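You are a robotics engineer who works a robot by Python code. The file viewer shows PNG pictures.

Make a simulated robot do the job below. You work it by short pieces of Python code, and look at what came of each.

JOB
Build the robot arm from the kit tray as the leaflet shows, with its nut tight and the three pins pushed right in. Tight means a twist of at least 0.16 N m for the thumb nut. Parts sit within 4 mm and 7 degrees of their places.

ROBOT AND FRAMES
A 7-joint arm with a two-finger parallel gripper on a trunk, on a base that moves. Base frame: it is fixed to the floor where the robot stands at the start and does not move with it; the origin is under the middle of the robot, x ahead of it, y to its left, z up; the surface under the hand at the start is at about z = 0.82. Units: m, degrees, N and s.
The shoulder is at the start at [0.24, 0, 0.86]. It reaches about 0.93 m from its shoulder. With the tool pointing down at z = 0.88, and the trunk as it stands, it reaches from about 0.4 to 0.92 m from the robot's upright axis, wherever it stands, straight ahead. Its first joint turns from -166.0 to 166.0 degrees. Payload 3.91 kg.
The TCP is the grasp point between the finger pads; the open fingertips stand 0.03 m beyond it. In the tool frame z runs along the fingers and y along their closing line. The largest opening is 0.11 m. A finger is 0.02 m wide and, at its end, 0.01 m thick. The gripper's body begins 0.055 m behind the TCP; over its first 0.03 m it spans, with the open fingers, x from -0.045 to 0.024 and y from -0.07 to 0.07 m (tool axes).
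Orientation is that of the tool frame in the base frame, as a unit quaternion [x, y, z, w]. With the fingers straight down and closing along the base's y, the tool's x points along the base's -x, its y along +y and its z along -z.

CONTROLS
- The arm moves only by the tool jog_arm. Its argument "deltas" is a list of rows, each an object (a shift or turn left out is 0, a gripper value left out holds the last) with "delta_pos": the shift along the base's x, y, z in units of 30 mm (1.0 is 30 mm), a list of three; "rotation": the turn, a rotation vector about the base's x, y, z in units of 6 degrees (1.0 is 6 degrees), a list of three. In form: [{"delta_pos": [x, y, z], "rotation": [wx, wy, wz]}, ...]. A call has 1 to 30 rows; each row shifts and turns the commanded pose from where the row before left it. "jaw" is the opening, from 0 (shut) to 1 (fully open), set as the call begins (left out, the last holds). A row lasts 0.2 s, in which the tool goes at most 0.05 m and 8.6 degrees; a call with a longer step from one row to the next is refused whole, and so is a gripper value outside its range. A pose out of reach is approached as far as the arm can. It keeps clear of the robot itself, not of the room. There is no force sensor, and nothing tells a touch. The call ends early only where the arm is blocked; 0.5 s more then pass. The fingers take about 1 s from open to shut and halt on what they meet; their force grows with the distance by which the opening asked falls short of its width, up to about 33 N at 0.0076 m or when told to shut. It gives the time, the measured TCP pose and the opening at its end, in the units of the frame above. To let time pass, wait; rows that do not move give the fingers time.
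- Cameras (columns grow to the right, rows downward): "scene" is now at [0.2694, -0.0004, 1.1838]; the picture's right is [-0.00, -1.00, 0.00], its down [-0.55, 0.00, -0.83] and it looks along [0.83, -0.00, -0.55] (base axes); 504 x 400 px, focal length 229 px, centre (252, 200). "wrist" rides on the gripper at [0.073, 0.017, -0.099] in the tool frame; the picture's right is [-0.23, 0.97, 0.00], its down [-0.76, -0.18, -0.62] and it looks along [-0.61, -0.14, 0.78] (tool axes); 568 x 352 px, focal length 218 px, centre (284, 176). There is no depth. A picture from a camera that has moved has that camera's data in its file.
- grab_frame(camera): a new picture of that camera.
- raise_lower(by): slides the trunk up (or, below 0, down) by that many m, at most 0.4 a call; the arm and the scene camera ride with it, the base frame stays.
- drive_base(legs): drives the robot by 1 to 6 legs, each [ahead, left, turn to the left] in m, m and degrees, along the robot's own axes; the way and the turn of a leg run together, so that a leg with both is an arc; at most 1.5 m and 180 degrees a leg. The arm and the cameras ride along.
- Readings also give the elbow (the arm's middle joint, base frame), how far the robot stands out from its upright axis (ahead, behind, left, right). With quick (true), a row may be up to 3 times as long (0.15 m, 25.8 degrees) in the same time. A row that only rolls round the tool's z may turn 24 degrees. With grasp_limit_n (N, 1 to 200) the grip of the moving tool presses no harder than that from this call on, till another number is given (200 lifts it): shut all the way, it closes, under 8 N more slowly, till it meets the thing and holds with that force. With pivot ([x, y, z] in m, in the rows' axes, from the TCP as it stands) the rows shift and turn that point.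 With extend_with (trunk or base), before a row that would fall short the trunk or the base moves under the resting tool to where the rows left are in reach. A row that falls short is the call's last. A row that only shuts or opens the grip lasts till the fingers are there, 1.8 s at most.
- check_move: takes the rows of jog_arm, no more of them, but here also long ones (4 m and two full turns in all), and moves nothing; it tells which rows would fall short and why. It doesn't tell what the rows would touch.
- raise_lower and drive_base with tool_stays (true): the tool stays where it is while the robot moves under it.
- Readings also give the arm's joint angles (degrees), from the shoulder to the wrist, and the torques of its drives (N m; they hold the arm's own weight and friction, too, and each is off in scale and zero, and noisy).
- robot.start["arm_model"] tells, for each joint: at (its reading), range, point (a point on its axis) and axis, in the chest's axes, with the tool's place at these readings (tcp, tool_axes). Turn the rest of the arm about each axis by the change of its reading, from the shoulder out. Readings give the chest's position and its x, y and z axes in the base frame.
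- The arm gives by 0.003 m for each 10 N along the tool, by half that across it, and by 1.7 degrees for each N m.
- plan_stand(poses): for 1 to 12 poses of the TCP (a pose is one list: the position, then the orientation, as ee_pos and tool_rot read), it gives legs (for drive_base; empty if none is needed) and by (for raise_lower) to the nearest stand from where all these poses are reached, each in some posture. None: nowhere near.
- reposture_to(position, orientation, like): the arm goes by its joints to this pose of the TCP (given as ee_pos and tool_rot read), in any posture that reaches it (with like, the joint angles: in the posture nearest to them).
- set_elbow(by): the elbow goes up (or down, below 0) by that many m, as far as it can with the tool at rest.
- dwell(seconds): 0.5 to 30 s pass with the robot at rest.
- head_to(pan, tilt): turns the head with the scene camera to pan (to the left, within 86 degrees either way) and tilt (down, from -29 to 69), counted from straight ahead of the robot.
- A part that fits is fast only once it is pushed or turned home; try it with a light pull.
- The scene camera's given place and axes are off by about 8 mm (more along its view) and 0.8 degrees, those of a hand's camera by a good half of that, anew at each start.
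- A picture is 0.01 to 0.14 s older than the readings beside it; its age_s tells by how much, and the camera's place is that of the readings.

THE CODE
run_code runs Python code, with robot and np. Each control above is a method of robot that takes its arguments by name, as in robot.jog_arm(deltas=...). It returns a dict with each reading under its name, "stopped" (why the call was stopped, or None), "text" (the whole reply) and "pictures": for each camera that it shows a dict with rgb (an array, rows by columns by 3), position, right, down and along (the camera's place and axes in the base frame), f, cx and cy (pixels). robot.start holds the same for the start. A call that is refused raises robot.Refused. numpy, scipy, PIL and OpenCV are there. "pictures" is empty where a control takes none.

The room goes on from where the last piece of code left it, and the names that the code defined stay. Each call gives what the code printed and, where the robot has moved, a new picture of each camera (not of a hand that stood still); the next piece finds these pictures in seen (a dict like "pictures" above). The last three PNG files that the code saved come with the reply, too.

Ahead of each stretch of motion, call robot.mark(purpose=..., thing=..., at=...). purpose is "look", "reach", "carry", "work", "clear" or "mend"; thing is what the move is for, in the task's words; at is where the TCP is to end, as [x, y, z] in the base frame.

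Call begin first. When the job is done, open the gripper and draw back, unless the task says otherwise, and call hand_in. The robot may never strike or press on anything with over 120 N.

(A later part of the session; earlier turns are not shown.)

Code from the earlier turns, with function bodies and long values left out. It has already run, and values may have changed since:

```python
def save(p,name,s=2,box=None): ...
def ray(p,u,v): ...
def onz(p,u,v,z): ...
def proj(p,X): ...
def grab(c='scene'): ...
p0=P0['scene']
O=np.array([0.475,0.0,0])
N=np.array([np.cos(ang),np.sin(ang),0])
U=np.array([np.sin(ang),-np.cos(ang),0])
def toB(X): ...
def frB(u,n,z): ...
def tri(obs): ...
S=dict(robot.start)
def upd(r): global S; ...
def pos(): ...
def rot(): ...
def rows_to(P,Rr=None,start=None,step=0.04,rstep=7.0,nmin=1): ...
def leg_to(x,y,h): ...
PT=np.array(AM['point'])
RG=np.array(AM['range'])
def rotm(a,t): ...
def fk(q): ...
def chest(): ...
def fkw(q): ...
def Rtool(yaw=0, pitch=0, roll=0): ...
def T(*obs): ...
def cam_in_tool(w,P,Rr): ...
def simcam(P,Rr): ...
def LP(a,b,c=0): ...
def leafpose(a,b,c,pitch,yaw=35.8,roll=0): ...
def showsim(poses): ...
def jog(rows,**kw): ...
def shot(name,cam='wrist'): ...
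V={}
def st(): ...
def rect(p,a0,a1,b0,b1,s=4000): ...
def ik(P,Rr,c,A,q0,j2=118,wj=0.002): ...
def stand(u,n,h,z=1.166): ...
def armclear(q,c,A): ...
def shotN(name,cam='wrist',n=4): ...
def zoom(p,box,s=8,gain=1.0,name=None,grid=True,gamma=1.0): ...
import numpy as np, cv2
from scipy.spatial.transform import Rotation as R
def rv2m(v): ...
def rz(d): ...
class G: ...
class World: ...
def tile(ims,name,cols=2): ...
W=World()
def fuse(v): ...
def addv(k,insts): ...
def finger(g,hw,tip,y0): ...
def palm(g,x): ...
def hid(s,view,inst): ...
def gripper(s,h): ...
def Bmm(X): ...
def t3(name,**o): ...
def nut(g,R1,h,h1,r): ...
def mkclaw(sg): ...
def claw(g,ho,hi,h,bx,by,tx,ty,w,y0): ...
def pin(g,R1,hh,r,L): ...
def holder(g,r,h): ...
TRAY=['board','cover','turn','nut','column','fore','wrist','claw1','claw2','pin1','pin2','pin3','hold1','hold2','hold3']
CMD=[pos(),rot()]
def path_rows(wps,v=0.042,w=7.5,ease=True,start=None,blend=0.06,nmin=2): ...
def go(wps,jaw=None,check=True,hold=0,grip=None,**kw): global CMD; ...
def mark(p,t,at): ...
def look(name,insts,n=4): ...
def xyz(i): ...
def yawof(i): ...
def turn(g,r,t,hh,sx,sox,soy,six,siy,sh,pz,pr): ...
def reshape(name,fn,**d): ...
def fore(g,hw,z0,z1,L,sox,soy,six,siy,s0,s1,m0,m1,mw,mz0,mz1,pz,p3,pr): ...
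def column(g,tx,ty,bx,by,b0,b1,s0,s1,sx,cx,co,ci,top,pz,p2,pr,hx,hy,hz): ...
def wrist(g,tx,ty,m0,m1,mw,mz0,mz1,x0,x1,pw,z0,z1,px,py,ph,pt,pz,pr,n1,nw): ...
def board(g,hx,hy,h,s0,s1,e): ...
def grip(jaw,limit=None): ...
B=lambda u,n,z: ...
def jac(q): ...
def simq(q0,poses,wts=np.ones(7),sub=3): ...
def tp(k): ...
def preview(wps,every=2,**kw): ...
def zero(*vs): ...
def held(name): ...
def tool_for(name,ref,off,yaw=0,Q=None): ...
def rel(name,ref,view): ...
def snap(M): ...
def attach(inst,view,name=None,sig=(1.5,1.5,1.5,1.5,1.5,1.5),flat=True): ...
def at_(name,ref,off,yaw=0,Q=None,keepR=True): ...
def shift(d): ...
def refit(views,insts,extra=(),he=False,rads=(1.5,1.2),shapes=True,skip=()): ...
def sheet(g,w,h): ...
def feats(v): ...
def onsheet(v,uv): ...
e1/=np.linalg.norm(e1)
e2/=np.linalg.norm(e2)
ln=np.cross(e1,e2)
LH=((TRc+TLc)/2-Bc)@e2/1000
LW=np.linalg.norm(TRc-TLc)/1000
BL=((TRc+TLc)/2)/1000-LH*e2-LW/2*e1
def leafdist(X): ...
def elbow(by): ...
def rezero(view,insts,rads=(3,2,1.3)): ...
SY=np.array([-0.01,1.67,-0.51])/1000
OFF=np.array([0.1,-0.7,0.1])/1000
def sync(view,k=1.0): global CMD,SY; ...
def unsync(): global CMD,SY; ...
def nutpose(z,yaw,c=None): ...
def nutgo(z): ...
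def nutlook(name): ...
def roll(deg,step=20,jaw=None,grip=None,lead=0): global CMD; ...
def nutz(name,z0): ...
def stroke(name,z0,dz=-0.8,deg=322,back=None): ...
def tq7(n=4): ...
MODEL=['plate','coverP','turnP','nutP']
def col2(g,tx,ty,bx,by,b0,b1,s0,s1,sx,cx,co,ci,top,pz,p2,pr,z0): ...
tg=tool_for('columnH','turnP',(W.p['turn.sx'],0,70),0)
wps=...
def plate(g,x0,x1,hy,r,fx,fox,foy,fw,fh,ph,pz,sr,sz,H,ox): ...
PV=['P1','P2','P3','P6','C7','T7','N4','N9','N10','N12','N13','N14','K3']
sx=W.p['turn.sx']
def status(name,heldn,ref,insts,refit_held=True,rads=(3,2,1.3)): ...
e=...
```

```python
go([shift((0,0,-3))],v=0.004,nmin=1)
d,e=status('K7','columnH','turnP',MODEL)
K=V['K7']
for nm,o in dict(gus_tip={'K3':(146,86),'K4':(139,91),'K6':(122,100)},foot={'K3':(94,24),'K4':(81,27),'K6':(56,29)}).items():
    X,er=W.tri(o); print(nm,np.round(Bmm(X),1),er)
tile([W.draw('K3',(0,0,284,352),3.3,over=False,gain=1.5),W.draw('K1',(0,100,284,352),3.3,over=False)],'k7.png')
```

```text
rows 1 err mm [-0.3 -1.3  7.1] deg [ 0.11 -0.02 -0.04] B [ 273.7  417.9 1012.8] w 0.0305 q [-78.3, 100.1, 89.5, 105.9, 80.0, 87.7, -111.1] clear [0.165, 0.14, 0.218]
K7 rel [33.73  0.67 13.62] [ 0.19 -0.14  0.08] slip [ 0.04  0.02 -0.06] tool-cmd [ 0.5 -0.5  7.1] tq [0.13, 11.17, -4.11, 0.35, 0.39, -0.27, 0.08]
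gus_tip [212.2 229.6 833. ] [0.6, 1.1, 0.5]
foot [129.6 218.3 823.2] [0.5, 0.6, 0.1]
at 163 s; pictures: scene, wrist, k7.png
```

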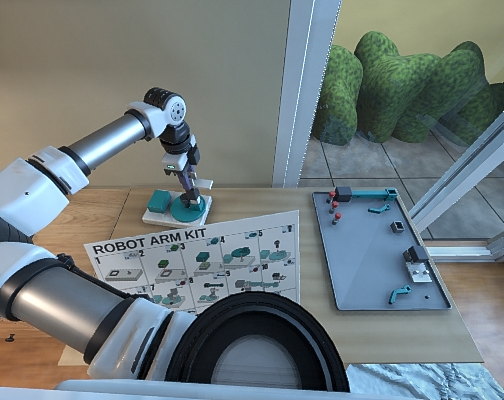

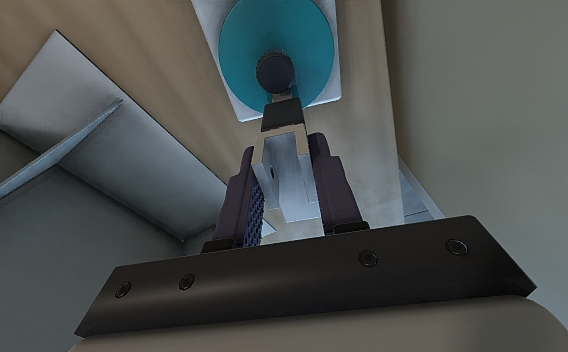

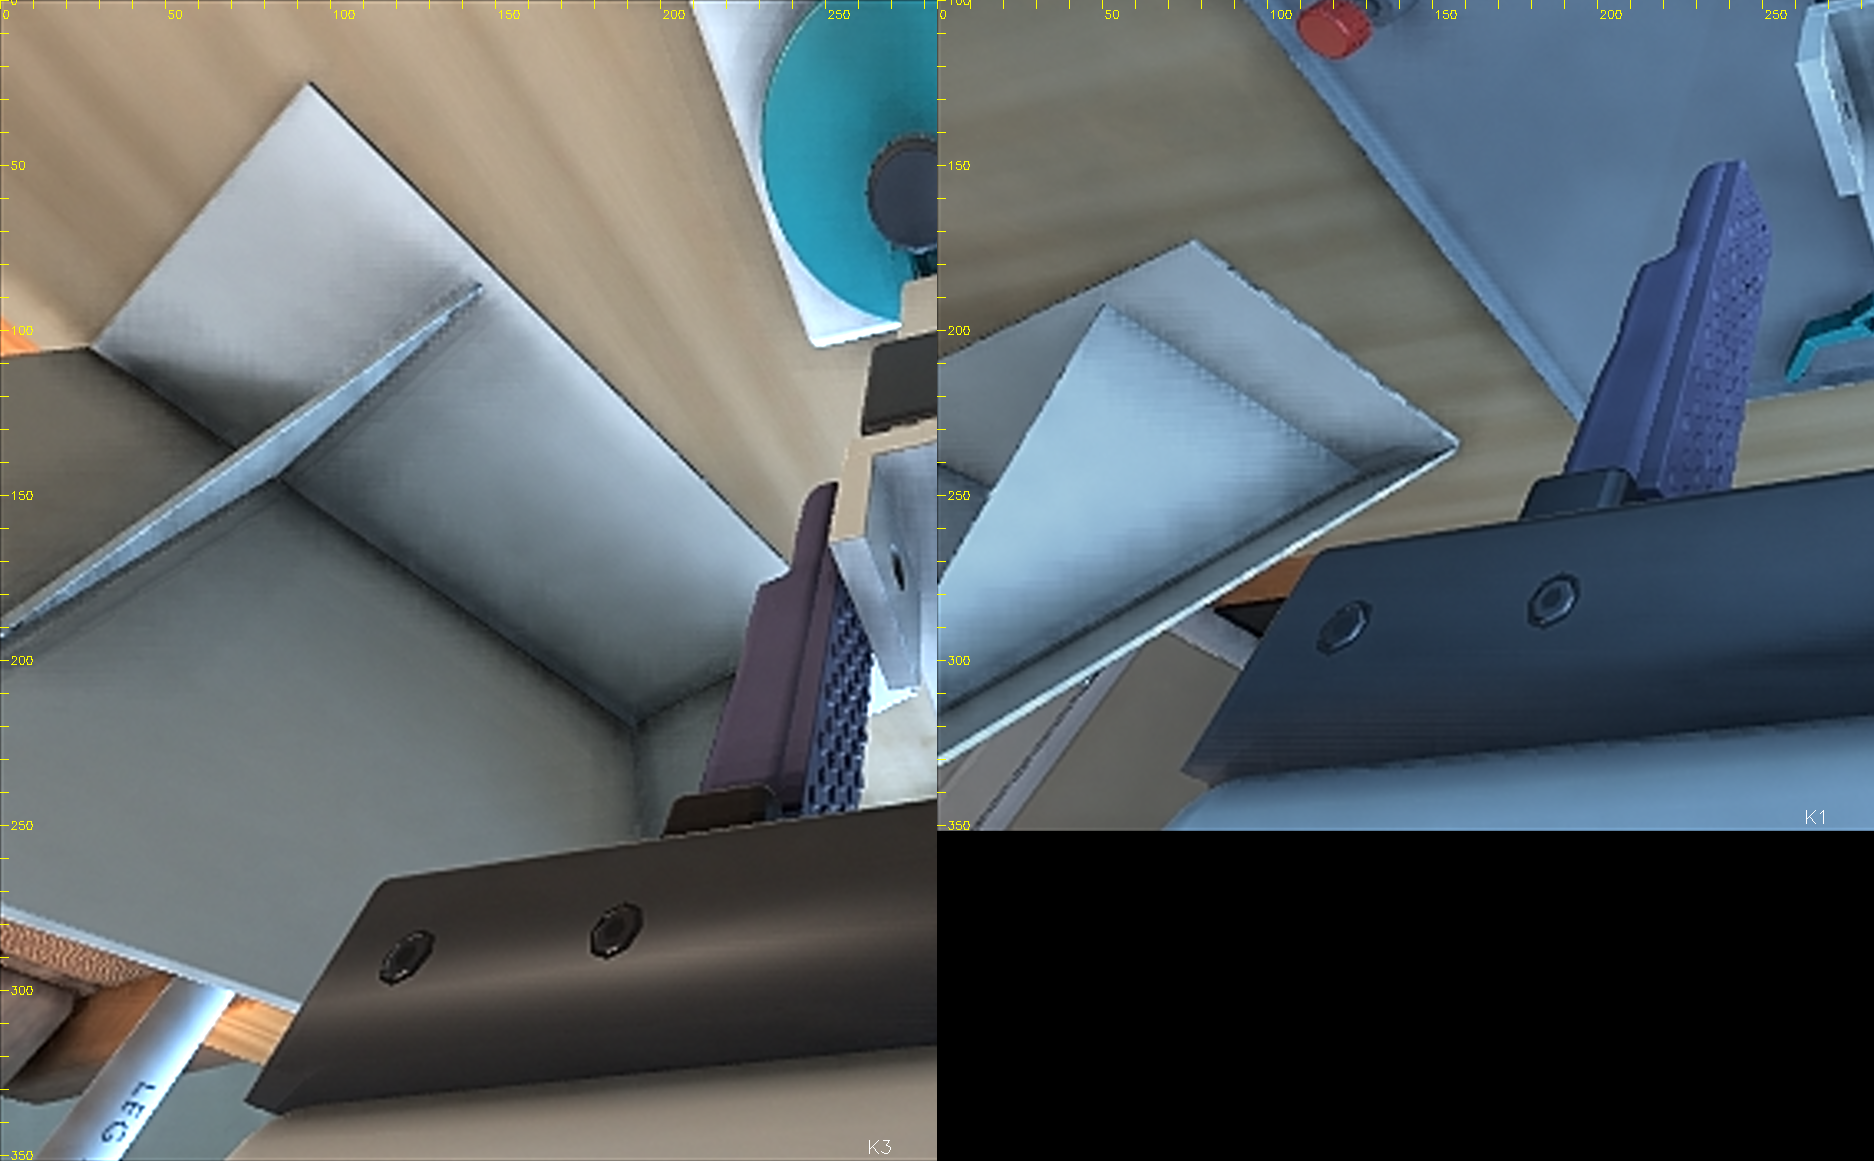

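```python
d,a=rel('columnH','turnP','K7')
W.place('colP','col2',(d[0]-0.2,d[1]-0.4,d[2]),0,parent='turnP',sig=(.4,.4,.7,.3,.3,.5)); MODEL=['plate','coverP','turnP','nutP','colP']
HB=[((-45,-56,-85),(24,56,-55)),((-38,-38,-135),(38,38,-85)),((68,0,-122),(106,34,-84)),((-10,-66,-55),(10,-55,33)),((-10,55,-55),(10,66,33))]
def drawhand(p,P,Rr,boxes,box,s=5,off=(0,0)):
    im=zoom(p,box,s,gain=1.3)
    for lo,hi in boxes:
        C=np.array([[x,y,z] for x in (lo[0],hi[0]) for y in (lo[1],hi[1]) for z in (lo[2],hi[2])])/1000
        uv=(proj(p,P+Rr.apply(C))+off-box[:2])*s
        for i in range(8):
            for j in range(i):
                if bin(i^j).count('1')==1: cv2.line(im,tuple(np.int32(uv[i])),tuple(np.int32(uv[j])),(255,255,0),1,cv2.LINE_AA)
    return im
s=shotN('SK7','scene')
ims=[drawhand(p0,np.array(robot.start['ee_pos']),R.from_quat(robot.start['tool_rot']),HB,(240,0,400,230),3.5),
     drawhand(V['S_L3'],V['S_L3']['P'],V['S_L3']['R'],HB,(170,35,290,170),6),
     drawhand(V['S_L1'],V['S_L1']['P'],V['S_L1']['R'],HB,(210,150,320,265),6)]
tile(ims,'h.png',3)
tile([zoom(V['S_L3'],(170,35,290,170),6,gain=1.5),zoom(s,(135,75,225,200),6.5,gain=1.5),zoom(V['S_L2'],(190,90,300,220),6,gain=1.5)],'h2.png',3)
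```

```text
at 163 s; pictures: none, as the robot has not moved
```

View /workdir/runs/start0/h.png

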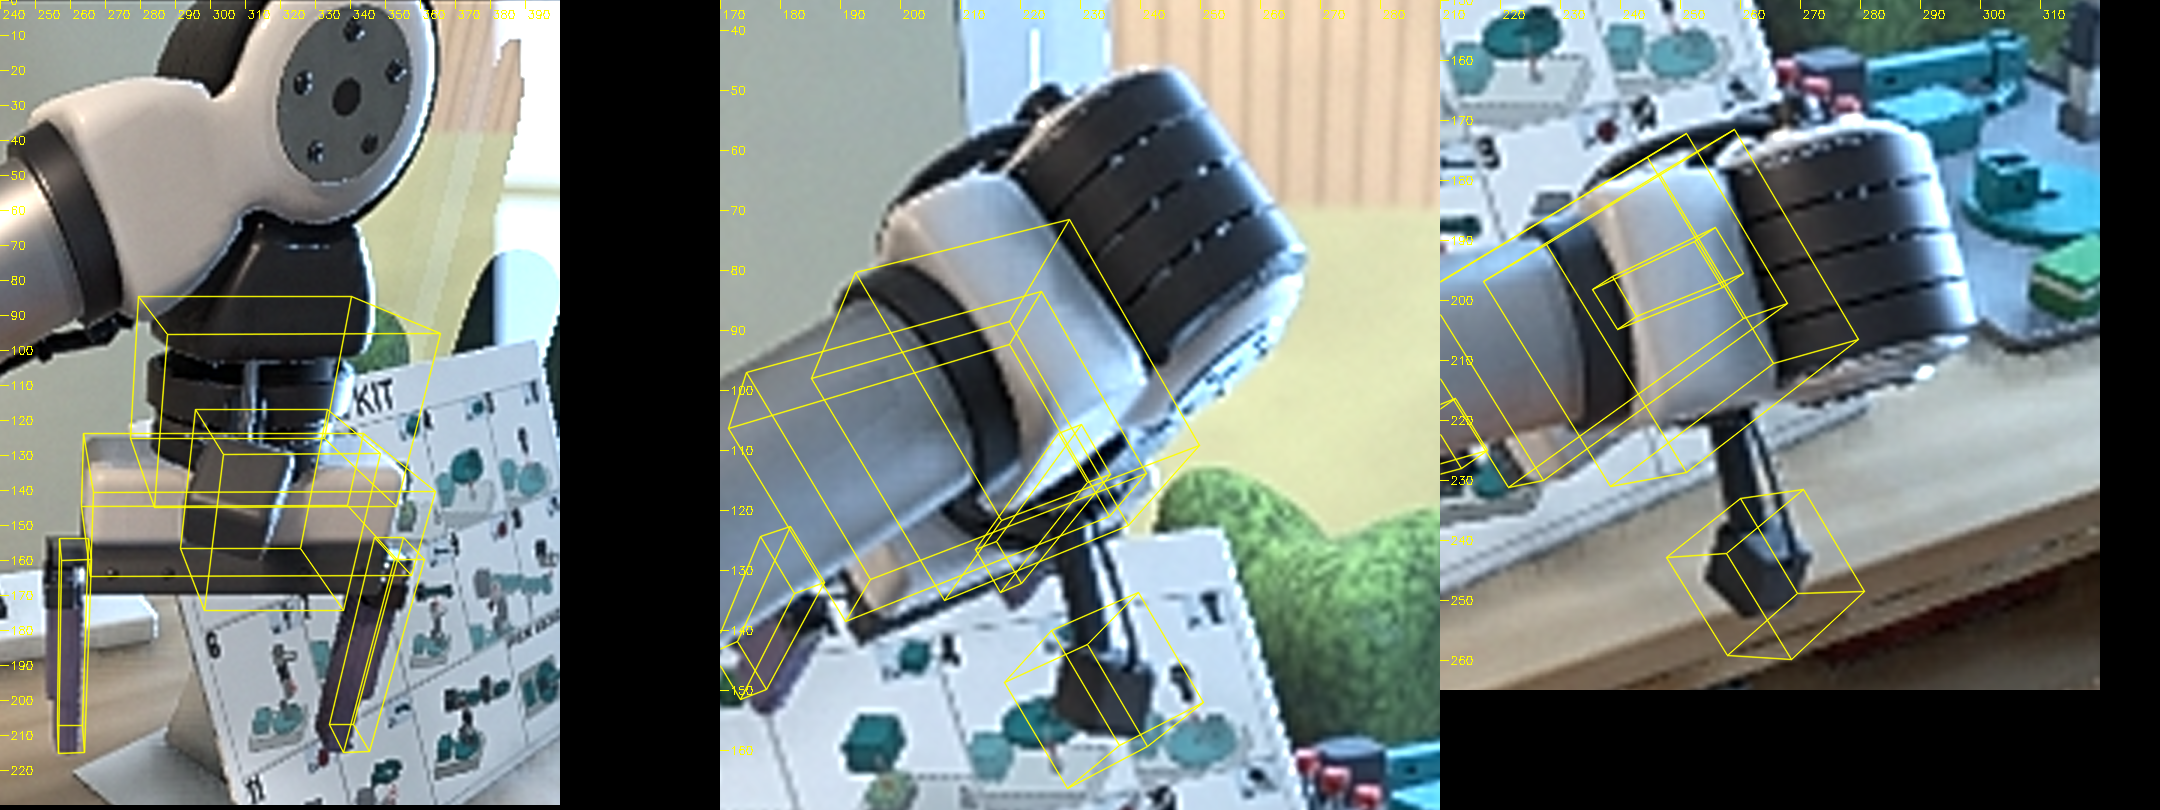

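View /workdir/runs/start0/h2.png

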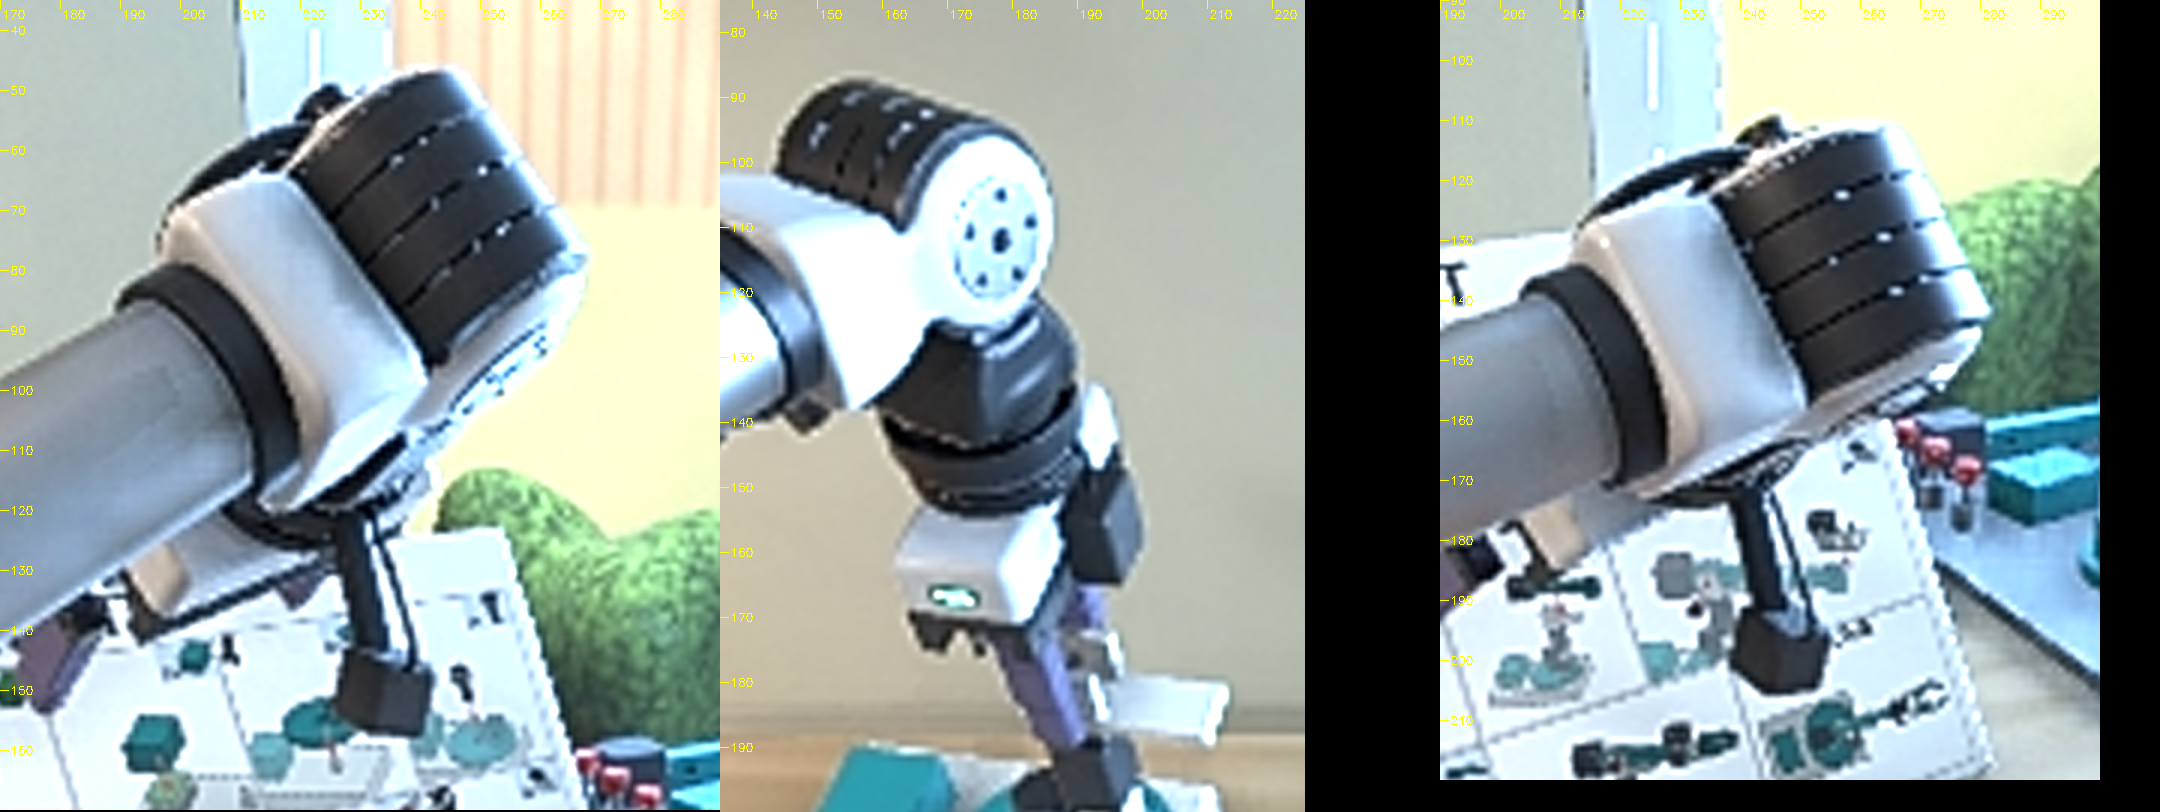

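```python
def surf(lo,hi,d=6):
    ax=[np.linspace(a,b,max(2,int(np.ceil((b-a)/d))+1)) for a,b in zip(lo,hi)]
    X=np.stack(np.meshgrid(*ax,indexing='ij'),-1).reshape(-1,3)
    return X[((X==lo)|(X==hi)).any(1)]
def cylpts(r,z0,z1):
    a=np.linspace(0,2*np.pi,28,endpoint=False); return np.array([[r*np.cos(t),r*np.sin(t),z] for t in a for z in np.arange(z0,z1+1,8)])
FIX=dict(body=surf((-24,-55,-95),(24,55,-55)),side=surf((-46,-20,-135),(-24,20,-55)),flange=cylpts(36,-175,-95),cam=np.vstack([surf((68,3,-127),(100,35,-88)),surf((30,4,-128),(75,26,-100))]))
def handpts(w):
    h=w/2; f=np.vstack([surf((-10.3,h,3),(10.3,h+10,34.3),3),surf((-10.5,h,-42),(10.5,h+14,3),4),surf((-12,h,-55),(12,h+17,-42),4)])
    return {**FIX,'fing':np.vstack([f,f*[1,-1,1]])}
def dbox(X,lo,hi):
    lo,hi=np.minimum(lo,hi),np.maximum(lo,hi); q=np.maximum(lo-X,X-hi); return np.linalg.norm(np.maximum(q,0),axis=1)+np.minimum(q.max(1),0)
def dinst(X,inst):
    o,M=W.pose(inst); Y=(X-o)@M; g=W.geom(W.inst[inst]['shape']); d=np.full(len(X),1e4)
    for lo,hi,fr in g.boxes: d=np.minimum(d,dbox(Y if fr is None else (Y-fr[0])@fr[1],np.array(lo),np.array(hi)))
    for a,b,r,ax in g.cyls:
        i=[(ax+1)%3,(ax+2)%3]; q=np.c_[np.linalg.norm((Y-a)[:,i],axis=1)-r,np.maximum(min(a[ax],b[ax])-Y[:,ax],Y[:,ax]-max(a[ax],b[ax]))]
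        d=np.minimum(d,np.linalg.norm(np.maximum(q,0),axis=1)+np.minimum(q.max(1),0))
    return d
hn=np.array([-e1[1],e1[0],0]); MLf=np.stack([e1,e2,ln],1)
def dleaf(X):
    Y=(X-BL*1000)@MLf; d=dbox(Y,np.array([0,-5,-4.]),np.array([LW*1000,LH*1000,0]))
    a=(X-BL*1000)@e1; h=(X-BL*1000)@hn; z=X[:,2]; top=np.array([LH*1000*e2@hn,BL[2]*1000+LH*1000*e2[2]])
    bk=np.array([192.,820]); t=top-bk; nb=np.array([t[1],-t[0]])/np.linalg.norm(t)
    q=np.c_[np.maximum(78-a,a-338),(h-bk[0])*nb[0]+(z-bk[1])*nb[1],Y[:,2],z-top[1]]
    return np.minimum(d,np.linalg.norm(np.maximum(q,0),axis=1)+np.minimum(q.max(1),0))
def toBs(X): return np.c_[(X-O*1000)@U,(X-O*1000)@N,X[:,2]]
def envd(X,insts):
    Y=toBs(X); D=dict(leaf=dleaf(X),wall=543-Y[:,1],table=X[:,2]-821)
    D['rim']=np.min([dbox(Y,np.array(lo,float),np.array(hi,float)) for lo,hi in (((680,110,810),(692,520,834)),((962,110,810),(975,520,834)),((680,110,810),(975,122,834)),((680,508,810),(975,522,834)))],0)
    for i in insts: D[i]=dinst(X,i)
    return D
def clearance(P,Rr,w,insts,q=None,skip=(),n=3,ch=None):
    out=[]
    for k,pts in handpts(w).items():
        for e,d in envd(P*1000+Rr.apply(pts),insts).items():
            if (k,e) not in skip: out.append((round(float(d.min())),k,e))
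    wr=P*1000+Rr.apply([0,0,-205.])
    for e,d in envd(wr[None],insts).items(): out.append((round(float(d.min()-46)),'wrist',e))
    if q is not None:
        c,A=ch or chest(); pts=(c+fk(q)[2]@A.T)*1000; t=np.linspace(0,1,25)[:,None]
        for k,(a,b) in dict(upper=(pts[1],pts[3]),forearm=(pts[3],pts[5])).items():
            for e,d in envd(a+t*(b-a),insts).items(): out.append((round(float(d.min()-45)),k,e))
    return sorted(out)[:n]
XH,ZH=6.5,27.0
def pin_tool(head,d,up,alpha):
    """tool pose: pin head centre at `head` (mm), pin pointing along d; the hand stands off the axis toward `up`; camera on the pin's side"""
    a=np.radians(alpha); z=np.cos(a)*d-np.sin(a)*up; x=np.sin(a)*d+np.cos(a)*up; M=np.stack([x,np.cross(z,x),z],1)
    return (head-M@np.array([XH,0,ZH]))/1000,R.from_matrix(M)
o_,M_=W.pose('turnP'); 
def insert_pose(hole,y,alpha,phi):
    up=M_@np.array([np.sin(np.radians(phi)),0,np.cos(np.radians(phi))]); return pin_tool(hole+M_[:,1]*y,M_[:,1],up,alpha)
H1=o_+M_@np.array([W.p['turn.sx'],0,W.p['turn.pz']])
c,A=chest()
for al in (50,55,60,65):
  for phi in (-45,-35,-25,-10):
    res=[]
    for y in (-64,-22):
        P,Rr=insert_pose(H1,y,al,phi); q,e=ik(P,Rr,c,A,[-78,110,100,100,80,70,-20],j2=112,wj=0.01)
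        res.append((clearance(P,Rr,17,MODEL,q,skip=[('fing','turnP')],n=2),np.round(q),round(e,2)))
    print(al,phi,res[0][0],res[1][0],res[0][1],res[0][2])
```

```text
50 -45 [(-22, 'forearm', 'leaf'), (9, 'fing', 'plate')] [(-25, 'forearm', 'leaf'), (5, 'fing', 'plate')] [-94. 112. 137. 114. -23.  34.  75.] 0.0
50 -35 [(-40, 'forearm', 'leaf'), (10, 'fing', 'plate')] [(-29, 'forearm', 'leaf'), (5, 'fing', 'plate')] [-97. 112. 131. 119. -10.  22.  70.] 0.0
50 -25 [(-45, 'forearm', 'leaf'), (5, 'wrist', 'leaf')] [(-28, 'forearm', 'leaf'), (6, 'fing', 'colP')] [-100.  112.  127.  124.   13.   12.   52.] 0.0
50 -10 [(-42, 'forearm', 'leaf'), (-30, 'wrist', 'leaf')] [(-28, 'forearm', 'leaf'), (6, 'fing', 'colP')] [-101.  112.  124.  131.  118.   11.  -44.] 0.0
55 -45 [(-18, 'forearm', 'leaf'), (10, 'fing', 'plate')] [(-11, 'forearm', 'leaf'), (5, 'fing', 'plate')] [-92. 112. 135. 111. -13.  36.  65.] 0.0
55 -35 [(-37, 'forearm', 'leaf'), (10, 'fing', 'plate')] [(-14, 'forearm', 'leaf'), (6, 'fing', 'colP')] [-96. 112. 129. 117.   3.  26.  55.] 0.0
55 -25 [(-38, 'forearm', 'leaf'), (12, 'fing', 'plate')] [(-12, 'forearm', 'leaf'), (6, 'fing', 'colP')] [-99. 112. 125. 122.  30.  18.  34.] 0.0
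55 -10 [(-38, 'forearm', 'leaf'), (-13, 'wrist', 'leaf')] [(-12, 'forearm', 'leaf'), (6, 'fing', 'colP')] [-100.  112.  121.  130.   98.   17.  -27.] 0.0
60 -45 [(-13, 'forearm', 'leaf'), (10, 'fing', 'plate')] [(2, 'forearm', 'leaf'), (6, 'fing', 'plate')] [-91. 112. 134. 109.  -6.  40.  57.] 0.0
60 -35 [(-23, 'forearm', 'leaf'), (11, 'fing', 'plate')] [(1, 'forearm', 'leaf'), (7, 'fing', 'colP')] [-95. 112. 128. 114.  12.  30.  45.] 0.0
60 -25 [(-21, 'forearm', 'leaf'), (13, 'fing', 'plate')] [(4, 'forearm', 'leaf'), (7, 'fing', 'colP')] [-97. 112. 123. 120.  37.  24.  25.] 0.0
60 -10 [(-20, 'forearm', 'leaf'), (5, 'wrist', 'leaf')] [(2, 'cam', 'colP'), (5, 'forearm', 'leaf')] [-99. 112. 119. 128.  89.  23. -20.] 0.0
65 -45 [(-3, 'forearm', 'leaf'), (10, 'fing', 'plate')] [(7, 'fing', 'colP'), (7, 'fing', 'plate')] [-89. 112. 133. 106.  -0.  44.  51.] 0.0
65 -35 [(-8, 'forearm', 'leaf'), (12, 'fing', 'plate')] [(7, 'fing', 'colP'), (8, 'fing', 'plate')] [-93. 112. 127. 112.  18.  36.  38.] 0.0
65 -25 [(-5, 'forearm', 'leaf'), (14, 'fing', 'plate')] [(6, 'cam', 'colP'), (7, 'fing', 'colP')] [-96. 112. 122. 118.  41.  30.  20.] 0.0
65 -10 [(-4, 'forearm', 'leaf'), (15, 'cam', 'colP')] [(-1, 'cam', 'colP'), (7, 'fing', 'colP')] [-97. 112. 117. 126.  83.  29. -16.] 0.0
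at 163 s; pictures: none, as the robot has not moved
```

```python
import inspect
print(S.keys())
st()
```

```text
dict_keys(['stopped', 'text', 'clock', 'ee_pos', 'tool_rot', 'width', 'joint angles', 'joint torques', 'elbow', 'trunk travel left (down, up)', 'robot x, y, heading', 'stands out', 'chest position', 'chest axes', 'head pan, tilt', 'pictures', 'arm_model', "joints allow a turn about the tool's z of"])
pos [ 0.9696 -0.0706  1.0128] B [0.2737 0.4179 1.0128] q [-78.3, 100.1, 89.5, 105.9, 80.0, 87.7, -111.1] w 0.0305 elbow [0.6114, -0.0714, 1.2273] tq [0.13, 11.17, -4.11, 0.35, 0.39, -0.27, 0.08] t 163.1
at 163 s; pictures: none, as the robot has not moved
```

```python
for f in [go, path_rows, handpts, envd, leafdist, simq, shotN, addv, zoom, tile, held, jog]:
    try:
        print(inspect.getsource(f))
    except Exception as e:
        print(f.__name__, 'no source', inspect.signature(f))
print(TRAY, MODEL, list(W.inst.keys()))
print(XH,ZH,H1,OFF,SY,RG)
from PIL import Image
for c in ['scene','wrist']:
    im=robot.grab_frame(camera=c)['pictures'][c]['rgb']
    Image.fromarray(im).resize((im.shape[1]*2,im.shape[0]*2),Image.LANCZOS).save(c+'_now.png')
```

```text
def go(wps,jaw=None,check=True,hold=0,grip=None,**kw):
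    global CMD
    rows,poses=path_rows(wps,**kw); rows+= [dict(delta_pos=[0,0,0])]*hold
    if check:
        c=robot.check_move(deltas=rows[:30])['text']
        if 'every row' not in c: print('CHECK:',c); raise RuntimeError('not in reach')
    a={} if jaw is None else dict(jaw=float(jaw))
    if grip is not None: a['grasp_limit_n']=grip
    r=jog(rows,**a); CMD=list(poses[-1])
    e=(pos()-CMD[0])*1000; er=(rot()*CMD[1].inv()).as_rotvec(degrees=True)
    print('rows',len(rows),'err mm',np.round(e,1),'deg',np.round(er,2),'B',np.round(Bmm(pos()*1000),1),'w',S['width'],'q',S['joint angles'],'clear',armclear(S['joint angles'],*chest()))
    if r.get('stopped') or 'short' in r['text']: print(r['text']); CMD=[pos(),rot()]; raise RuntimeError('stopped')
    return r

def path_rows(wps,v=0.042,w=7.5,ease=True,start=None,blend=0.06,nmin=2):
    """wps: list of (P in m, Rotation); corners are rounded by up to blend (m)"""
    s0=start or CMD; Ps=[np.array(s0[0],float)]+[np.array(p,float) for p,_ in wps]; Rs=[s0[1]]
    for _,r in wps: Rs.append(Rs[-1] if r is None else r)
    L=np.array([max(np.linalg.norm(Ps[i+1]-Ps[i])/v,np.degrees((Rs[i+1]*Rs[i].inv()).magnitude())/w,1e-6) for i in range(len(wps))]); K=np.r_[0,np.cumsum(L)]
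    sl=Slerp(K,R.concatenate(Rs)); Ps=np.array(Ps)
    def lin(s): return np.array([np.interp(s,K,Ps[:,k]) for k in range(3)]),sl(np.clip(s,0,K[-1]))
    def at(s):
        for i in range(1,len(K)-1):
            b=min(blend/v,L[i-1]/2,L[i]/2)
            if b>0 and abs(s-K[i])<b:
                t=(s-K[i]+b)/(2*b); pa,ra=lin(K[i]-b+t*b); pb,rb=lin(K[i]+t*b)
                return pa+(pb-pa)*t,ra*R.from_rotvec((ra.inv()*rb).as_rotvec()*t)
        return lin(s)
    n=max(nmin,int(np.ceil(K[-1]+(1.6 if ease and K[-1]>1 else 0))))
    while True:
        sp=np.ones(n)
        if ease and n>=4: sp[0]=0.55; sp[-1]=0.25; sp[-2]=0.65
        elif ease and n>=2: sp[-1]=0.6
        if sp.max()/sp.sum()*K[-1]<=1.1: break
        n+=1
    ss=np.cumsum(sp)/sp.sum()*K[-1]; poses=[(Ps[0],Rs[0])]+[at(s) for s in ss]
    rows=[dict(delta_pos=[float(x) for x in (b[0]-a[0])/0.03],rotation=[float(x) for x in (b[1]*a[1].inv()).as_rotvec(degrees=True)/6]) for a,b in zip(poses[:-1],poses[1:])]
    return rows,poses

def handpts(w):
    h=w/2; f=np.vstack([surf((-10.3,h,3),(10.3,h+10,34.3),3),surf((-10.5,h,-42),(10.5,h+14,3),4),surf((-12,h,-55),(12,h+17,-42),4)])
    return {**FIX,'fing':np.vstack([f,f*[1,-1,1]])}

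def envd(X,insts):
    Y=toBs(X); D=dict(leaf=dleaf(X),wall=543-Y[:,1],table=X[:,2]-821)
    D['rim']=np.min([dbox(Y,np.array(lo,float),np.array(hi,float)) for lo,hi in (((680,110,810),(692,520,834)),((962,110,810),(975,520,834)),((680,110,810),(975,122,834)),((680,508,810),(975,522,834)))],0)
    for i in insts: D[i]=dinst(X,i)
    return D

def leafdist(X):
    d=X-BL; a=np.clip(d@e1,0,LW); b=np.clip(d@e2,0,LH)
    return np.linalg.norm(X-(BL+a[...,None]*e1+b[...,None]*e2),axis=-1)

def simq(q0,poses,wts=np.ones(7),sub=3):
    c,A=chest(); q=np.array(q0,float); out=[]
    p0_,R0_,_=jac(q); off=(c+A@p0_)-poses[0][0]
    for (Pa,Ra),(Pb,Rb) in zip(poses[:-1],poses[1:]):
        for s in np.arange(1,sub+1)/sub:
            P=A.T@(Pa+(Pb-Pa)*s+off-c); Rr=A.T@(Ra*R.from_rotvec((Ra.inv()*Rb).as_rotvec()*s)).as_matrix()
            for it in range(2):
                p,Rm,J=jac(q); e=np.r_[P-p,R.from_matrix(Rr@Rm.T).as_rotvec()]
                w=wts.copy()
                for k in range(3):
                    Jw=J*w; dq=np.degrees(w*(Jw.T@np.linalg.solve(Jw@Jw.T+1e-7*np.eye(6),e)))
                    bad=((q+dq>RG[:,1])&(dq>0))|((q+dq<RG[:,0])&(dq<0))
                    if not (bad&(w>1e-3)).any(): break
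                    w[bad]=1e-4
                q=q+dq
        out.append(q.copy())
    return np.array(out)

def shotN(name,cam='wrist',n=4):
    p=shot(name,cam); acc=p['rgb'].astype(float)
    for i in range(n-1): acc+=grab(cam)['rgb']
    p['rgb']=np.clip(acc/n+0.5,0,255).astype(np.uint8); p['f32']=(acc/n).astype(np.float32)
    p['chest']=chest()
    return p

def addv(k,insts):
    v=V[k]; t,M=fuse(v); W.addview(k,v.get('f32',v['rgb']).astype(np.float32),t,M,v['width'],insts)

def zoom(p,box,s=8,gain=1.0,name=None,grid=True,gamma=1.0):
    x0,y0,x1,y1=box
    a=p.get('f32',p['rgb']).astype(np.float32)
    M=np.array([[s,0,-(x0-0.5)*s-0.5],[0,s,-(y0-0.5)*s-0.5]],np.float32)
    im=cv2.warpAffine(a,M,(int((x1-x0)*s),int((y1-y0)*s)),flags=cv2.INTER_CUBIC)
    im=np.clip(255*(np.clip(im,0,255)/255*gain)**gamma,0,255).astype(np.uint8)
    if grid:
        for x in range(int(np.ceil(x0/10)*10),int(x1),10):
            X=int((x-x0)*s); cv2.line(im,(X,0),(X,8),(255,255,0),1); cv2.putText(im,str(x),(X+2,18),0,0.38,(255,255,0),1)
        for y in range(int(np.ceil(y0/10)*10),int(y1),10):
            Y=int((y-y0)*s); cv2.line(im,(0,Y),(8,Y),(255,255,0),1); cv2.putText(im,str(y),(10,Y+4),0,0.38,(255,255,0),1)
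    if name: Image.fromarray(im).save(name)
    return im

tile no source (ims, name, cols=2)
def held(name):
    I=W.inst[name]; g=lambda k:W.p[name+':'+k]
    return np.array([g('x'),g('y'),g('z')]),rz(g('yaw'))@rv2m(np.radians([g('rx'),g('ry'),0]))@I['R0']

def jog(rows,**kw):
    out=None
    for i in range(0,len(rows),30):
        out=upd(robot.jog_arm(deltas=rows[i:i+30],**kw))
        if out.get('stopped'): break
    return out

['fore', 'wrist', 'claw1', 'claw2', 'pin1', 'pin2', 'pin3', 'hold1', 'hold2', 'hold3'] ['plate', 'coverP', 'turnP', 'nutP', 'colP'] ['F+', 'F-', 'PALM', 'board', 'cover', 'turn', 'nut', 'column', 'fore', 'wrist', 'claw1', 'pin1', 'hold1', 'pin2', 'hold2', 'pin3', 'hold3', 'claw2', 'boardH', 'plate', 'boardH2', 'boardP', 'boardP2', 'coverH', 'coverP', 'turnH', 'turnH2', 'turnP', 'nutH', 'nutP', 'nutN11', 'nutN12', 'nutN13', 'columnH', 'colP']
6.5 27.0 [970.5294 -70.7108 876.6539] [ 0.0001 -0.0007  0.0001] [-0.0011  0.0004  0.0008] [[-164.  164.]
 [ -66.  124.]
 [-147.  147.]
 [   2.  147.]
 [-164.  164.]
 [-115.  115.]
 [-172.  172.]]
at 163 s; pictures: scene_now.png, wrist_now.png
```

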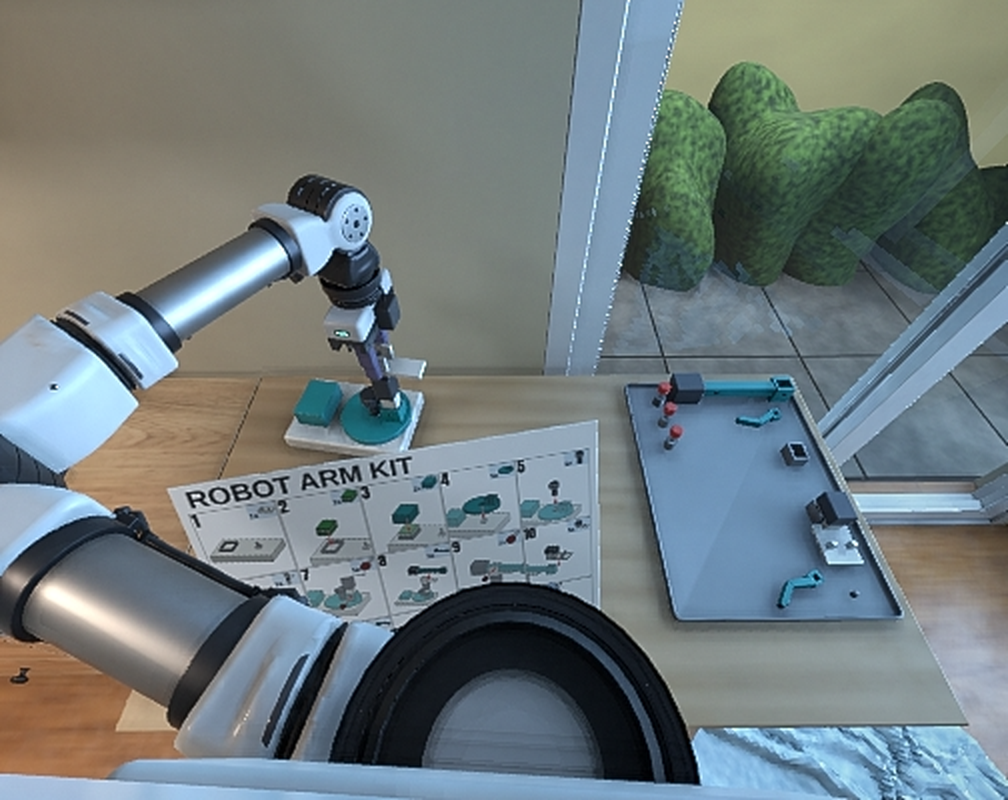

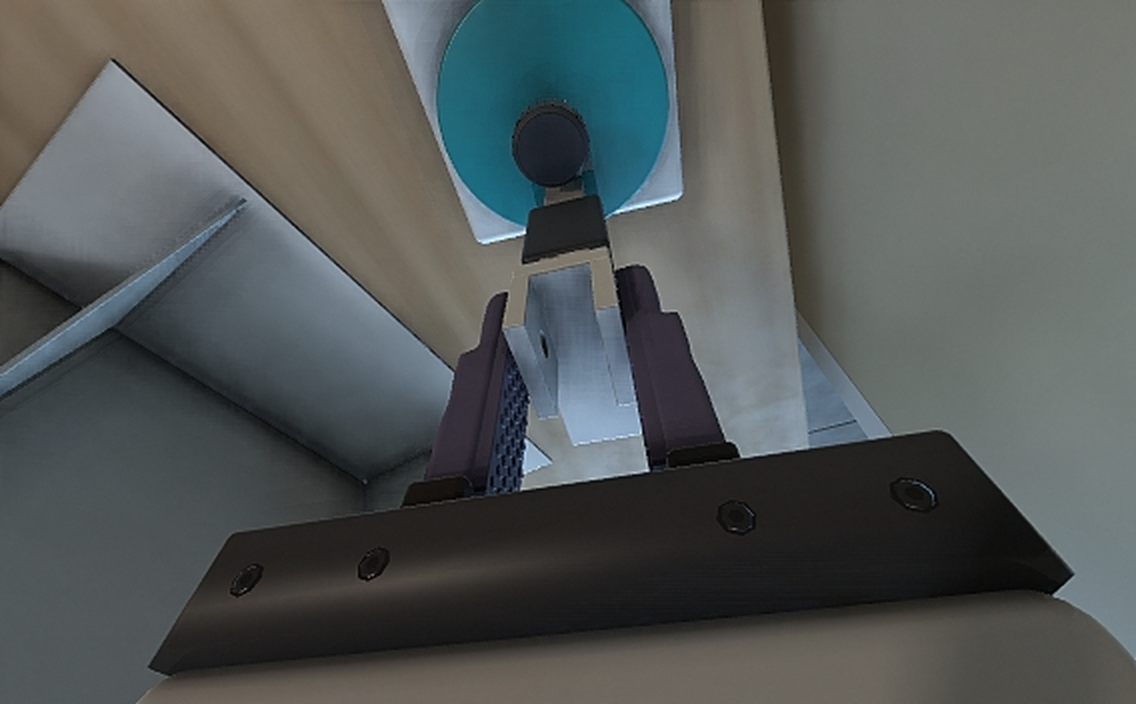

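```python
def pin_tool2(head,d,up,alpha,s=1):
    a=np.radians(alpha); z=np.cos(a)*d-np.sin(a)*up; x=s*(np.sin(a)*d+np.cos(a)*up); M=np.stack([x,np.cross(z,x),z],1)
    return (head-M@np.array([s*XH,0,ZH]))/1000,R.from_matrix(M)
def ins2(hole,y,alpha,phi,s):
    up=M_@np.array([np.sin(np.radians(phi)),0,np.cos(np.radians(phi))]); return pin_tool2(hole+M_[:,1]*y,M_[:,1],up,alpha,s)
skipF=[('fing','turnP'),('fing','colP')]
print('hand only')
for s,als in ((1,(60,65)),(-1,(65,70,75,80))):
    for al in als:
        for phi in (0,-15,-25,-35,-45):
            out=[]
            for y in (-64,-22):
                P,Rr=ins2(H1,y,al,phi,s)
                out.append(clearance(P,Rr,17.7,MODEL,skip=skipF,n=2))
            print(s,al,phi,out)
print(np.linalg.norm(PT[3]-PT[1]),np.linalg.norm(PT[5]-PT[3]))
print({k:round(v,1) for k,v in W.p.items() if k.startswith('col2.') or k.startswith('turn.') or k.startswith('turn2.')})
```

```text
hand only
1 60 0 [[(-6, 'wrist', 'leaf'), (15, 'side', 'leaf')], [(2, 'cam', 'colP'), (12, 'fing', 'nutP')]]
1 60 -15 [[(11, 'wrist', 'leaf'), (15, 'fing', 'plate')], [(2, 'cam', 'colP'), (10, 'fing', 'plate')]]
1 60 -25 [[(13, 'fing', 'plate'), (26, 'wrist', 'leaf')], [(8, 'fing', 'plate'), (9, 'cam', 'colP')]]
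1 60 -35 [[(11, 'fing', 'plate'), (33, 'fing', 'table')], [(7, 'fing', 'plate'), (16, 'fing', 'nutP')]]
1 60 -45 [[(10, 'fing', 'plate'), (32, 'fing', 'table')], [(6, 'fing', 'plate'), (17, 'fing', 'nutP')]]
1 65 0 [[(10, 'wrist', 'leaf'), (16, 'cam', 'colP')], [(-1, 'cam', 'colP'), (12, 'fing', 'nutP')]]
1 65 -15 [[(16, 'cam', 'colP'), (16, 'fing', 'plate')], [(-1, 'cam', 'colP'), (11, 'fing', 'plate')]]
1 65 -25 [[(13, 'fing', 'plate'), (20, 'cam', 'colP')], [(6, 'cam', 'colP'), (9, 'fing', 'plate')]]
1 65 -35 [[(12, 'fing', 'plate'), (34, 'fing', 'table')], [(7, 'fing', 'plate'), (14, 'fing', 'nutP')]]
1 65 -45 [[(10, 'fing', 'plate'), (33, 'fing', 'table')], [(6, 'fing', 'plate'), (15, 'fing', 'nutP')]]
-1 65 0 [[(-13, 'cam', 'leaf'), (10, 'wrist', 'leaf')], [(9, 'side', 'colP'), (12, 'fing', 'nutP')]]
-1 65 -15 [[(-3, 'cam', 'leaf'), (16, 'fing', 'plate')], [(9, 'side', 'colP'), (11, 'fing', 'plate')]]
-1 65 -25 [[(2, 'cam', 'leaf'), (13, 'fing', 'plate')], [(9, 'fing', 'plate'), (11, 'side', 'colP')]]
-1 65 -35 [[(7, 'cam', 'leaf'), (12, 'fing', 'plate')], [(7, 'fing', 'plate'), (14, 'fing', 'nutP')]]
-1 65 -45 [[(10, 'fing', 'plate'), (13, 'cam', 'leaf')], [(6, 'fing', 'plate'), (15, 'fing', 'nutP')]]
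-1 70 0 [[(-3, 'cam', 'leaf'), (21, 'fing', 'plate')], [(2, 'side', 'colP'), (11, 'fing', 'nutP')]]
-1 70 -15 [[(6, 'cam', 'leaf'), (16, 'fing', 'plate')], [(2, 'side', 'colP'), (11, 'fing', 'nutP')]]
-1 70 -25 [[(12, 'cam', 'leaf'), (14, 'fing', 'plate')], [(7, 'side', 'colP'), (10, 'fing', 'plate')]]
-1 70 -35 [[(12, 'fing', 'plate'), (17, 'cam', 'leaf')], [(8, 'fing', 'plate'), (12, 'fing', 'nutP')]]
-1 70 -45 [[(11, 'fing', 'plate'), (24, 'cam', 'leaf')], [(7, 'fing', 'plate'), (13, 'fing', 'nutP')]]
-1 75 0 [[(9, 'cam', 'leaf'), (21, 'fing', 'plate')], [(-3, 'side', 'colP'), (10, 'fing', 'nutP')]]
-1 75 -15 [[(17, 'fing', 'plate'), (18, 'cam', 'leaf')], [(-3, 'side', 'colP'), (9, 'fing', 'nutP')]]
-1 75 -25 [[(14, 'fing', 'plate'), (22, 'cam', 'leaf')], [(7, 'side', 'colP'), (9, 'fing', 'nutP')]]
-1 75 -35 [[(12, 'fing', 'plate'), (28, 'cam', 'leaf')], [(9, 'fing', 'plate'), (10, 'fing', 'nutP')]]
-1 75 -45 [[(11, 'fing', 'plate'), (34, 'fing', 'table')], [(8, 'fing', 'plate'), (11, 'fing', 'nutP')]]
-1 80 0 [[(21, 'cam', 'leaf'), (22, 'fing', 'plate')], [(-7, 'side', 'colP'), (-1, 'flange', 'colP')]]
-1 80 -15 [[(17, 'fing', 'plate'), (24, 'side', 'colP')], [(-6, 'side', 'colP'), (3, 'flange', 'colP')]]
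-1 80 -25 [[(15, 'fing', 'plate'), (25, 'side', 'colP')], [(4, 'body', 'colP'), (6, 'side', 'colP')]]
-1 80 -35 [[(13, 'fing', 'plate'), (32, 'side', 'colP')], [(4, 'body', 'colP'), (7, 'fing', 'nutP')]]
-1 80 -45 [[(11, 'fing', 'plate'), (32, 'body', 'coverP')], [(5, 'body', 'colP'), (8, 'fing', 'nutP')]]
0.36176634724639606 0.3617161041479906
{'turn.r': np.float64(57.5), 'turn.t': np.float64(12.6), 'turn.hh': np.float64(8.3), 'turn.sx': np.float64(33.5), 'turn.sox': np.float64(15.0), 'turn.soy': np.float64(15.3), 'turn.six': np.float64(12.2), 'turn.siy': np.float64(9.2), 'turn.sh': np.float64(42.9), 'turn.pz': np.float64(29.9), 'turn.pr': np.float64(3.9), 'col2.tx': 11.9, 'col2.ty': 8.8, 'col2.bx': np.float64(12.6), 'col2.by': np.float64(15.7), 'col2.b0': np.float64(54.7), 'col2.b1': np.float64(99.4), 'col2.s0': 117.0, 'col2.s1': 124.5, 'col2.sx': 63.7, 'col2.cx': 17.8, 'col2.co': 15.3, 'col2.ci': 9.2, 'col2.top': 151.0, 'col2.pz': 17.2, 'col2.p2': 137.7, 'col2.pr': 3.8, 'col2.z0': np.float64(2.0)}
at 163 s; pictures: none, as the robot has not moved
```

```python
q0=np.array(S['joint angles'],float)
def evalpose(P,Rr,ch,j2s=(100,120),w=17.7,q0=q0,insts=MODEL,skip=skipF):
    o=[]
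    for j2 in j2s:
        q,e=ik(P,Rr,*ch,q0,j2=j2)
        cl=[c for c in clearance(P,Rr,w,insts,q=q,skip=skip,n=40,ch=ch) if c[1] in('upper','forearm','wrist')][:1]
        o.append(f"{np.round(q).astype(int).tolist()} e{e:.2f} {cl}")
    return ' | '.join(o)
for (s,al,phi) in ((1,65,-42),(-1,75,-35)):
    print('type',s,al,phi)
    for stn in ((436,-268,22),(436,-268,45),(436,-268,60),(300,-268,22),(300,-268,45),(200,-268,22),(100,-268,22)):
        ch=stand(*stn)
        P,Rr=ins2(H1,-64,al,phi,s)
        print(stn,evalpose(P,Rr,ch))
print(chest(),stand(436,-268,22))
```

```text
type 1 65 -42
(436, -268, 22) [-68, 90, 86, 11, 122, 3, -109] e51070.76 [(69, 'wrist', 'leaf')] | [-68, 90, 86, 11, 122, 3, -109] e51070.76 [(69, 'wrist', 'leaf')]
(436, -268, 45) [-44, 86, 50, 11, 119, 3, -108] e51063.44 [(69, 'wrist', 'leaf')] | [-44, 86, 50, 11, 119, 3, -108] e51063.44 [(69, 'wrist', 'leaf')]
(436, -268, 60) [-27, 85, 34, 11, 116, 2, -107] e51060.22 [(69, 'wrist', 'leaf')] | [-27, 85, 34, 11, 116, 2, -107] e51060.22 [(69, 'wrist', 'leaf')]
(300, -268, 22) [-57, 87, 59, 11, 121, 3, -107] e40123.93 [(69, 'wrist', 'leaf')] | [-57, 87, 59, 11, 121, 3, -107] e40123.93 [(69, 'wrist', 'leaf')]
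(300, -268, 45) [-32, 85, 37, 11, 118, 3, -106] e40117.81 [(69, 'wrist', 'leaf')] | [-32, 85, 37, 11, 118, 3, -106] e40117.81 [(69, 'wrist', 'leaf')]
(200, -268, 22) [-45, 86, 51, 11, 120, 3, -105] e33341.49 [(69, 'wrist', 'leaf')] | [-45, 86, 51, 11, 119, 3, -106] e33341.50 [(69, 'wrist', 'leaf')]
(100, -268, 22) [-27, 85, 36, 10, 117, 2, -103] e28513.48 [(69, 'wrist', 'leaf')] | [-27, 85, 36, 10, 117, 2, -103] e28513.48 [(69, 'wrist', 'leaf')]
type -1 75 -35
(436, -268, 22) [-68, 89, 81, 11, 120, 3, -112] e51070.86 [(90, 'wrist', 'leaf')] | [-68, 89, 81, 11, 120, 3, -112] e51070.86 [(90, 'wrist', 'leaf')]
(436, -268, 45) [-44, 86, 50, 11, 118, 3, -112] e51063.53 [(90, 'wrist', 'leaf')] | [-44, 86, 51, 11, 118, 3, -112] e51063.53 [(90, 'wrist', 'leaf')]
(436, -268, 60) [-27, 85, 33, 11, 116, 2, -112] e51060.31 [(90, 'wrist', 'leaf')] | [-27, 85, 33, 11, 116, 2, -112] e51060.31 [(90, 'wrist', 'leaf')]
(300, -268, 22) [-57, 88, 65, 11, 121, 3, -113] e40124.09 [(90, 'wrist', 'leaf')] | [-57, 88, 65, 11, 121, 3, -113] e40124.09 [(90, 'wrist', 'leaf')]
(300, -268, 45) [-32, 85, 37, 11, 117, 2, -112] e40117.97 [(90, 'wrist', 'leaf')] | [-32, 85, 37, 11, 117, 2, -112] e40117.97 [(90, 'wrist', 'leaf')]
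(200, -268, 22) [-45, 86, 52, 11, 118, 3, -113] e33341.73 [(90, 'wrist', 'leaf')] | [-45, 86, 52, 11, 118, 3, -113] e33341.73 [(90, 'wrist', 'leaf')]
(100, -268, 22) [-27, 85, 32, 10, 115, 2, -114] e28513.79 [(90, 'wrist', 'leaf')] | [-27, 85, 32, 10, 115, 2, -114] e28513.79 [(90, 'wrist', 'leaf')]
(array([ 0.5439, -0.4628,  1.1614]), array([[ 0.9268, -0.3754, -0.0012],
       [ 0.3754,  0.9268, -0.0009],
       [ 0.0015,  0.0004,  1.    ]])) (array([ -57.1367, -508.461 ,    1.166 ]), array([[ 0.9272, -0.3746,  0.    ],
       [ 0.3746,  0.9272,  0.    ],
       [ 0.    ,  0.    ,  1.    ]]))
at 163 s; pictures: none, as the robot has not moved
```

```python
def stn_(u,n,h,z=1.163): return stand(u/1000,n/1000,h,z)
for (s,al,phi) in ((1,65,-42),(-1,75,-35)):
    print('type',s,al,phi)
    for stn in ((436,-268,22),(436,-268,45),(436,-268,60),(300,-268,22),(300,-268,45),(200,-268,22),(100,-268,22)):
        ch=stn_(*stn)
        P,Rr=ins2(H1,-64,al,phi,s)
        print(stn,evalpose(P,Rr,ch))
print(chest(),stn_(436,-268,22))
```

```text
type 1 65 -42
(436, -268, 22) [-100, 100, 118, 109, 31, 45, 27] e0.00 [(-11, 'forearm', 'leaf')] | [-81, 120, 144, 109, -16, 42, 66] e0.00 [(8, 'forearm', 'leaf')]
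(436, -268, 45) [-71, 100, 118, 120, 39, 32, 13] e0.00 [(17, 'forearm', 'leaf')] | [-54, 120, 139, 120, -21, 28, 64] e0.00 [(22, 'forearm', 'leaf')]
(436, -268, 60) [-48, 100, 118, 121, 44, 26, 3] e0.00 [(30, 'forearm', 'leaf')] | [-31, 120, 138, 121, -31, 22, 68] e0.00 [(31, 'forearm', 'leaf')]
(300, -268, 22) [-93, 100, 118, 126, 47, 27, 4] e0.00 [(28, 'forearm', 'leaf')] | [-77, 120, 137, 126, -25, 21, 67] e0.00 [(32, 'forearm', 'leaf')]
(300, -268, 45) [-58, 100, 119, 131, 74, 16, -31] e0.00 [(50, 'forearm', 'leaf')] | [-41, 120, 136, 131, -65, 12, 98] e0.00 [(48, 'forearm', 'leaf')]
(200, -268, 22) [-82, 100, 120, 134, 80, 16, -36] e0.00 [(51, 'forearm', 'leaf')] | [-65, 120, 136, 134, -73, 11, 107] e0.00 [(51, 'forearm', 'leaf')]
(100, -268, 22) [-65, 100, 120, 137, 136, 17, -102] e0.00 [(65, 'forearm', 'leaf')] | [-59, 108, 125, 137, 164, 12, -135] e0.00 [(64, 'forearm', 'leaf')]
type -1 75 -35
(436, -268, 22) [-96, 100, 114, 108, 45, 53, -165] e0.00 [(-2, 'forearm', 'leaf')] | [-81, 120, 137, 108, 7, 42, -135] e0.00 [(37, 'forearm', 'leaf')]
(436, -268, 45) [-67, 100, 113, 118, 53, 44, -181] e0.00 [(23, 'forearm', 'leaf')] | [-54, 120, 132, 118, 11, 31, -147] e0.00 [(46, 'forearm', 'leaf')]
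(436, -268, 60) [-44, 100, 113, 118, 56, 39, -190] e0.00 [(38, 'forearm', 'leaf')] | [-30, 120, 132, 118, 9, 25, -152] e0.00 [(52, 'forearm', 'leaf')]
(300, -268, 22) [-89, 100, 113, 124, 59, 39, -189] e0.00 [(37, 'forearm', 'leaf')] | [-76, 120, 130, 124, 16, 25, -154] e0.00 [(54, 'forearm', 'leaf')]
(300, -268, 45) [-54, 100, 113, 128, 72, 32, -212] e0.00 [(62, 'forearm', 'leaf')] | [-41, 120, 129, 128, 22, 14, -171] e0.00 [(69, 'forearm', 'leaf')]
(200, -268, 22) [-78, 100, 114, 131, 76, 31, -216] e0.00 [(65, 'forearm', 'leaf')] | [-65, 120, 129, 131, 27, 12, -176] e0.00 [(71, 'forearm', 'leaf')]
(100, -268, 22) [-62, 100, 114, 132, 98, 28, -248] e0.00 [(83, 'forearm', 'leaf')] | [-49, 120, 129, 132, 98, 5, -259] e0.00 [(84, 'forearm', 'leaf')]
(array([ 0.5439, -0.4628,  1.1614]), array([[ 0.9268, -0.3754, -0.0012],
       [ 0.3754,  0.9268, -0.0009],
       [ 0.0015,  0.0004,  1.    ]])) (array([ 0.5471, -0.4561,  1.163 ]), array([[ 0.9272, -0.3746,  0.    ],
       [ 0.3746,  0.9272,  0.    ],
       [ 0.    ,  0.    ,  1.    ]]))
at 163 s; pictures: none, as the robot has not moved
```

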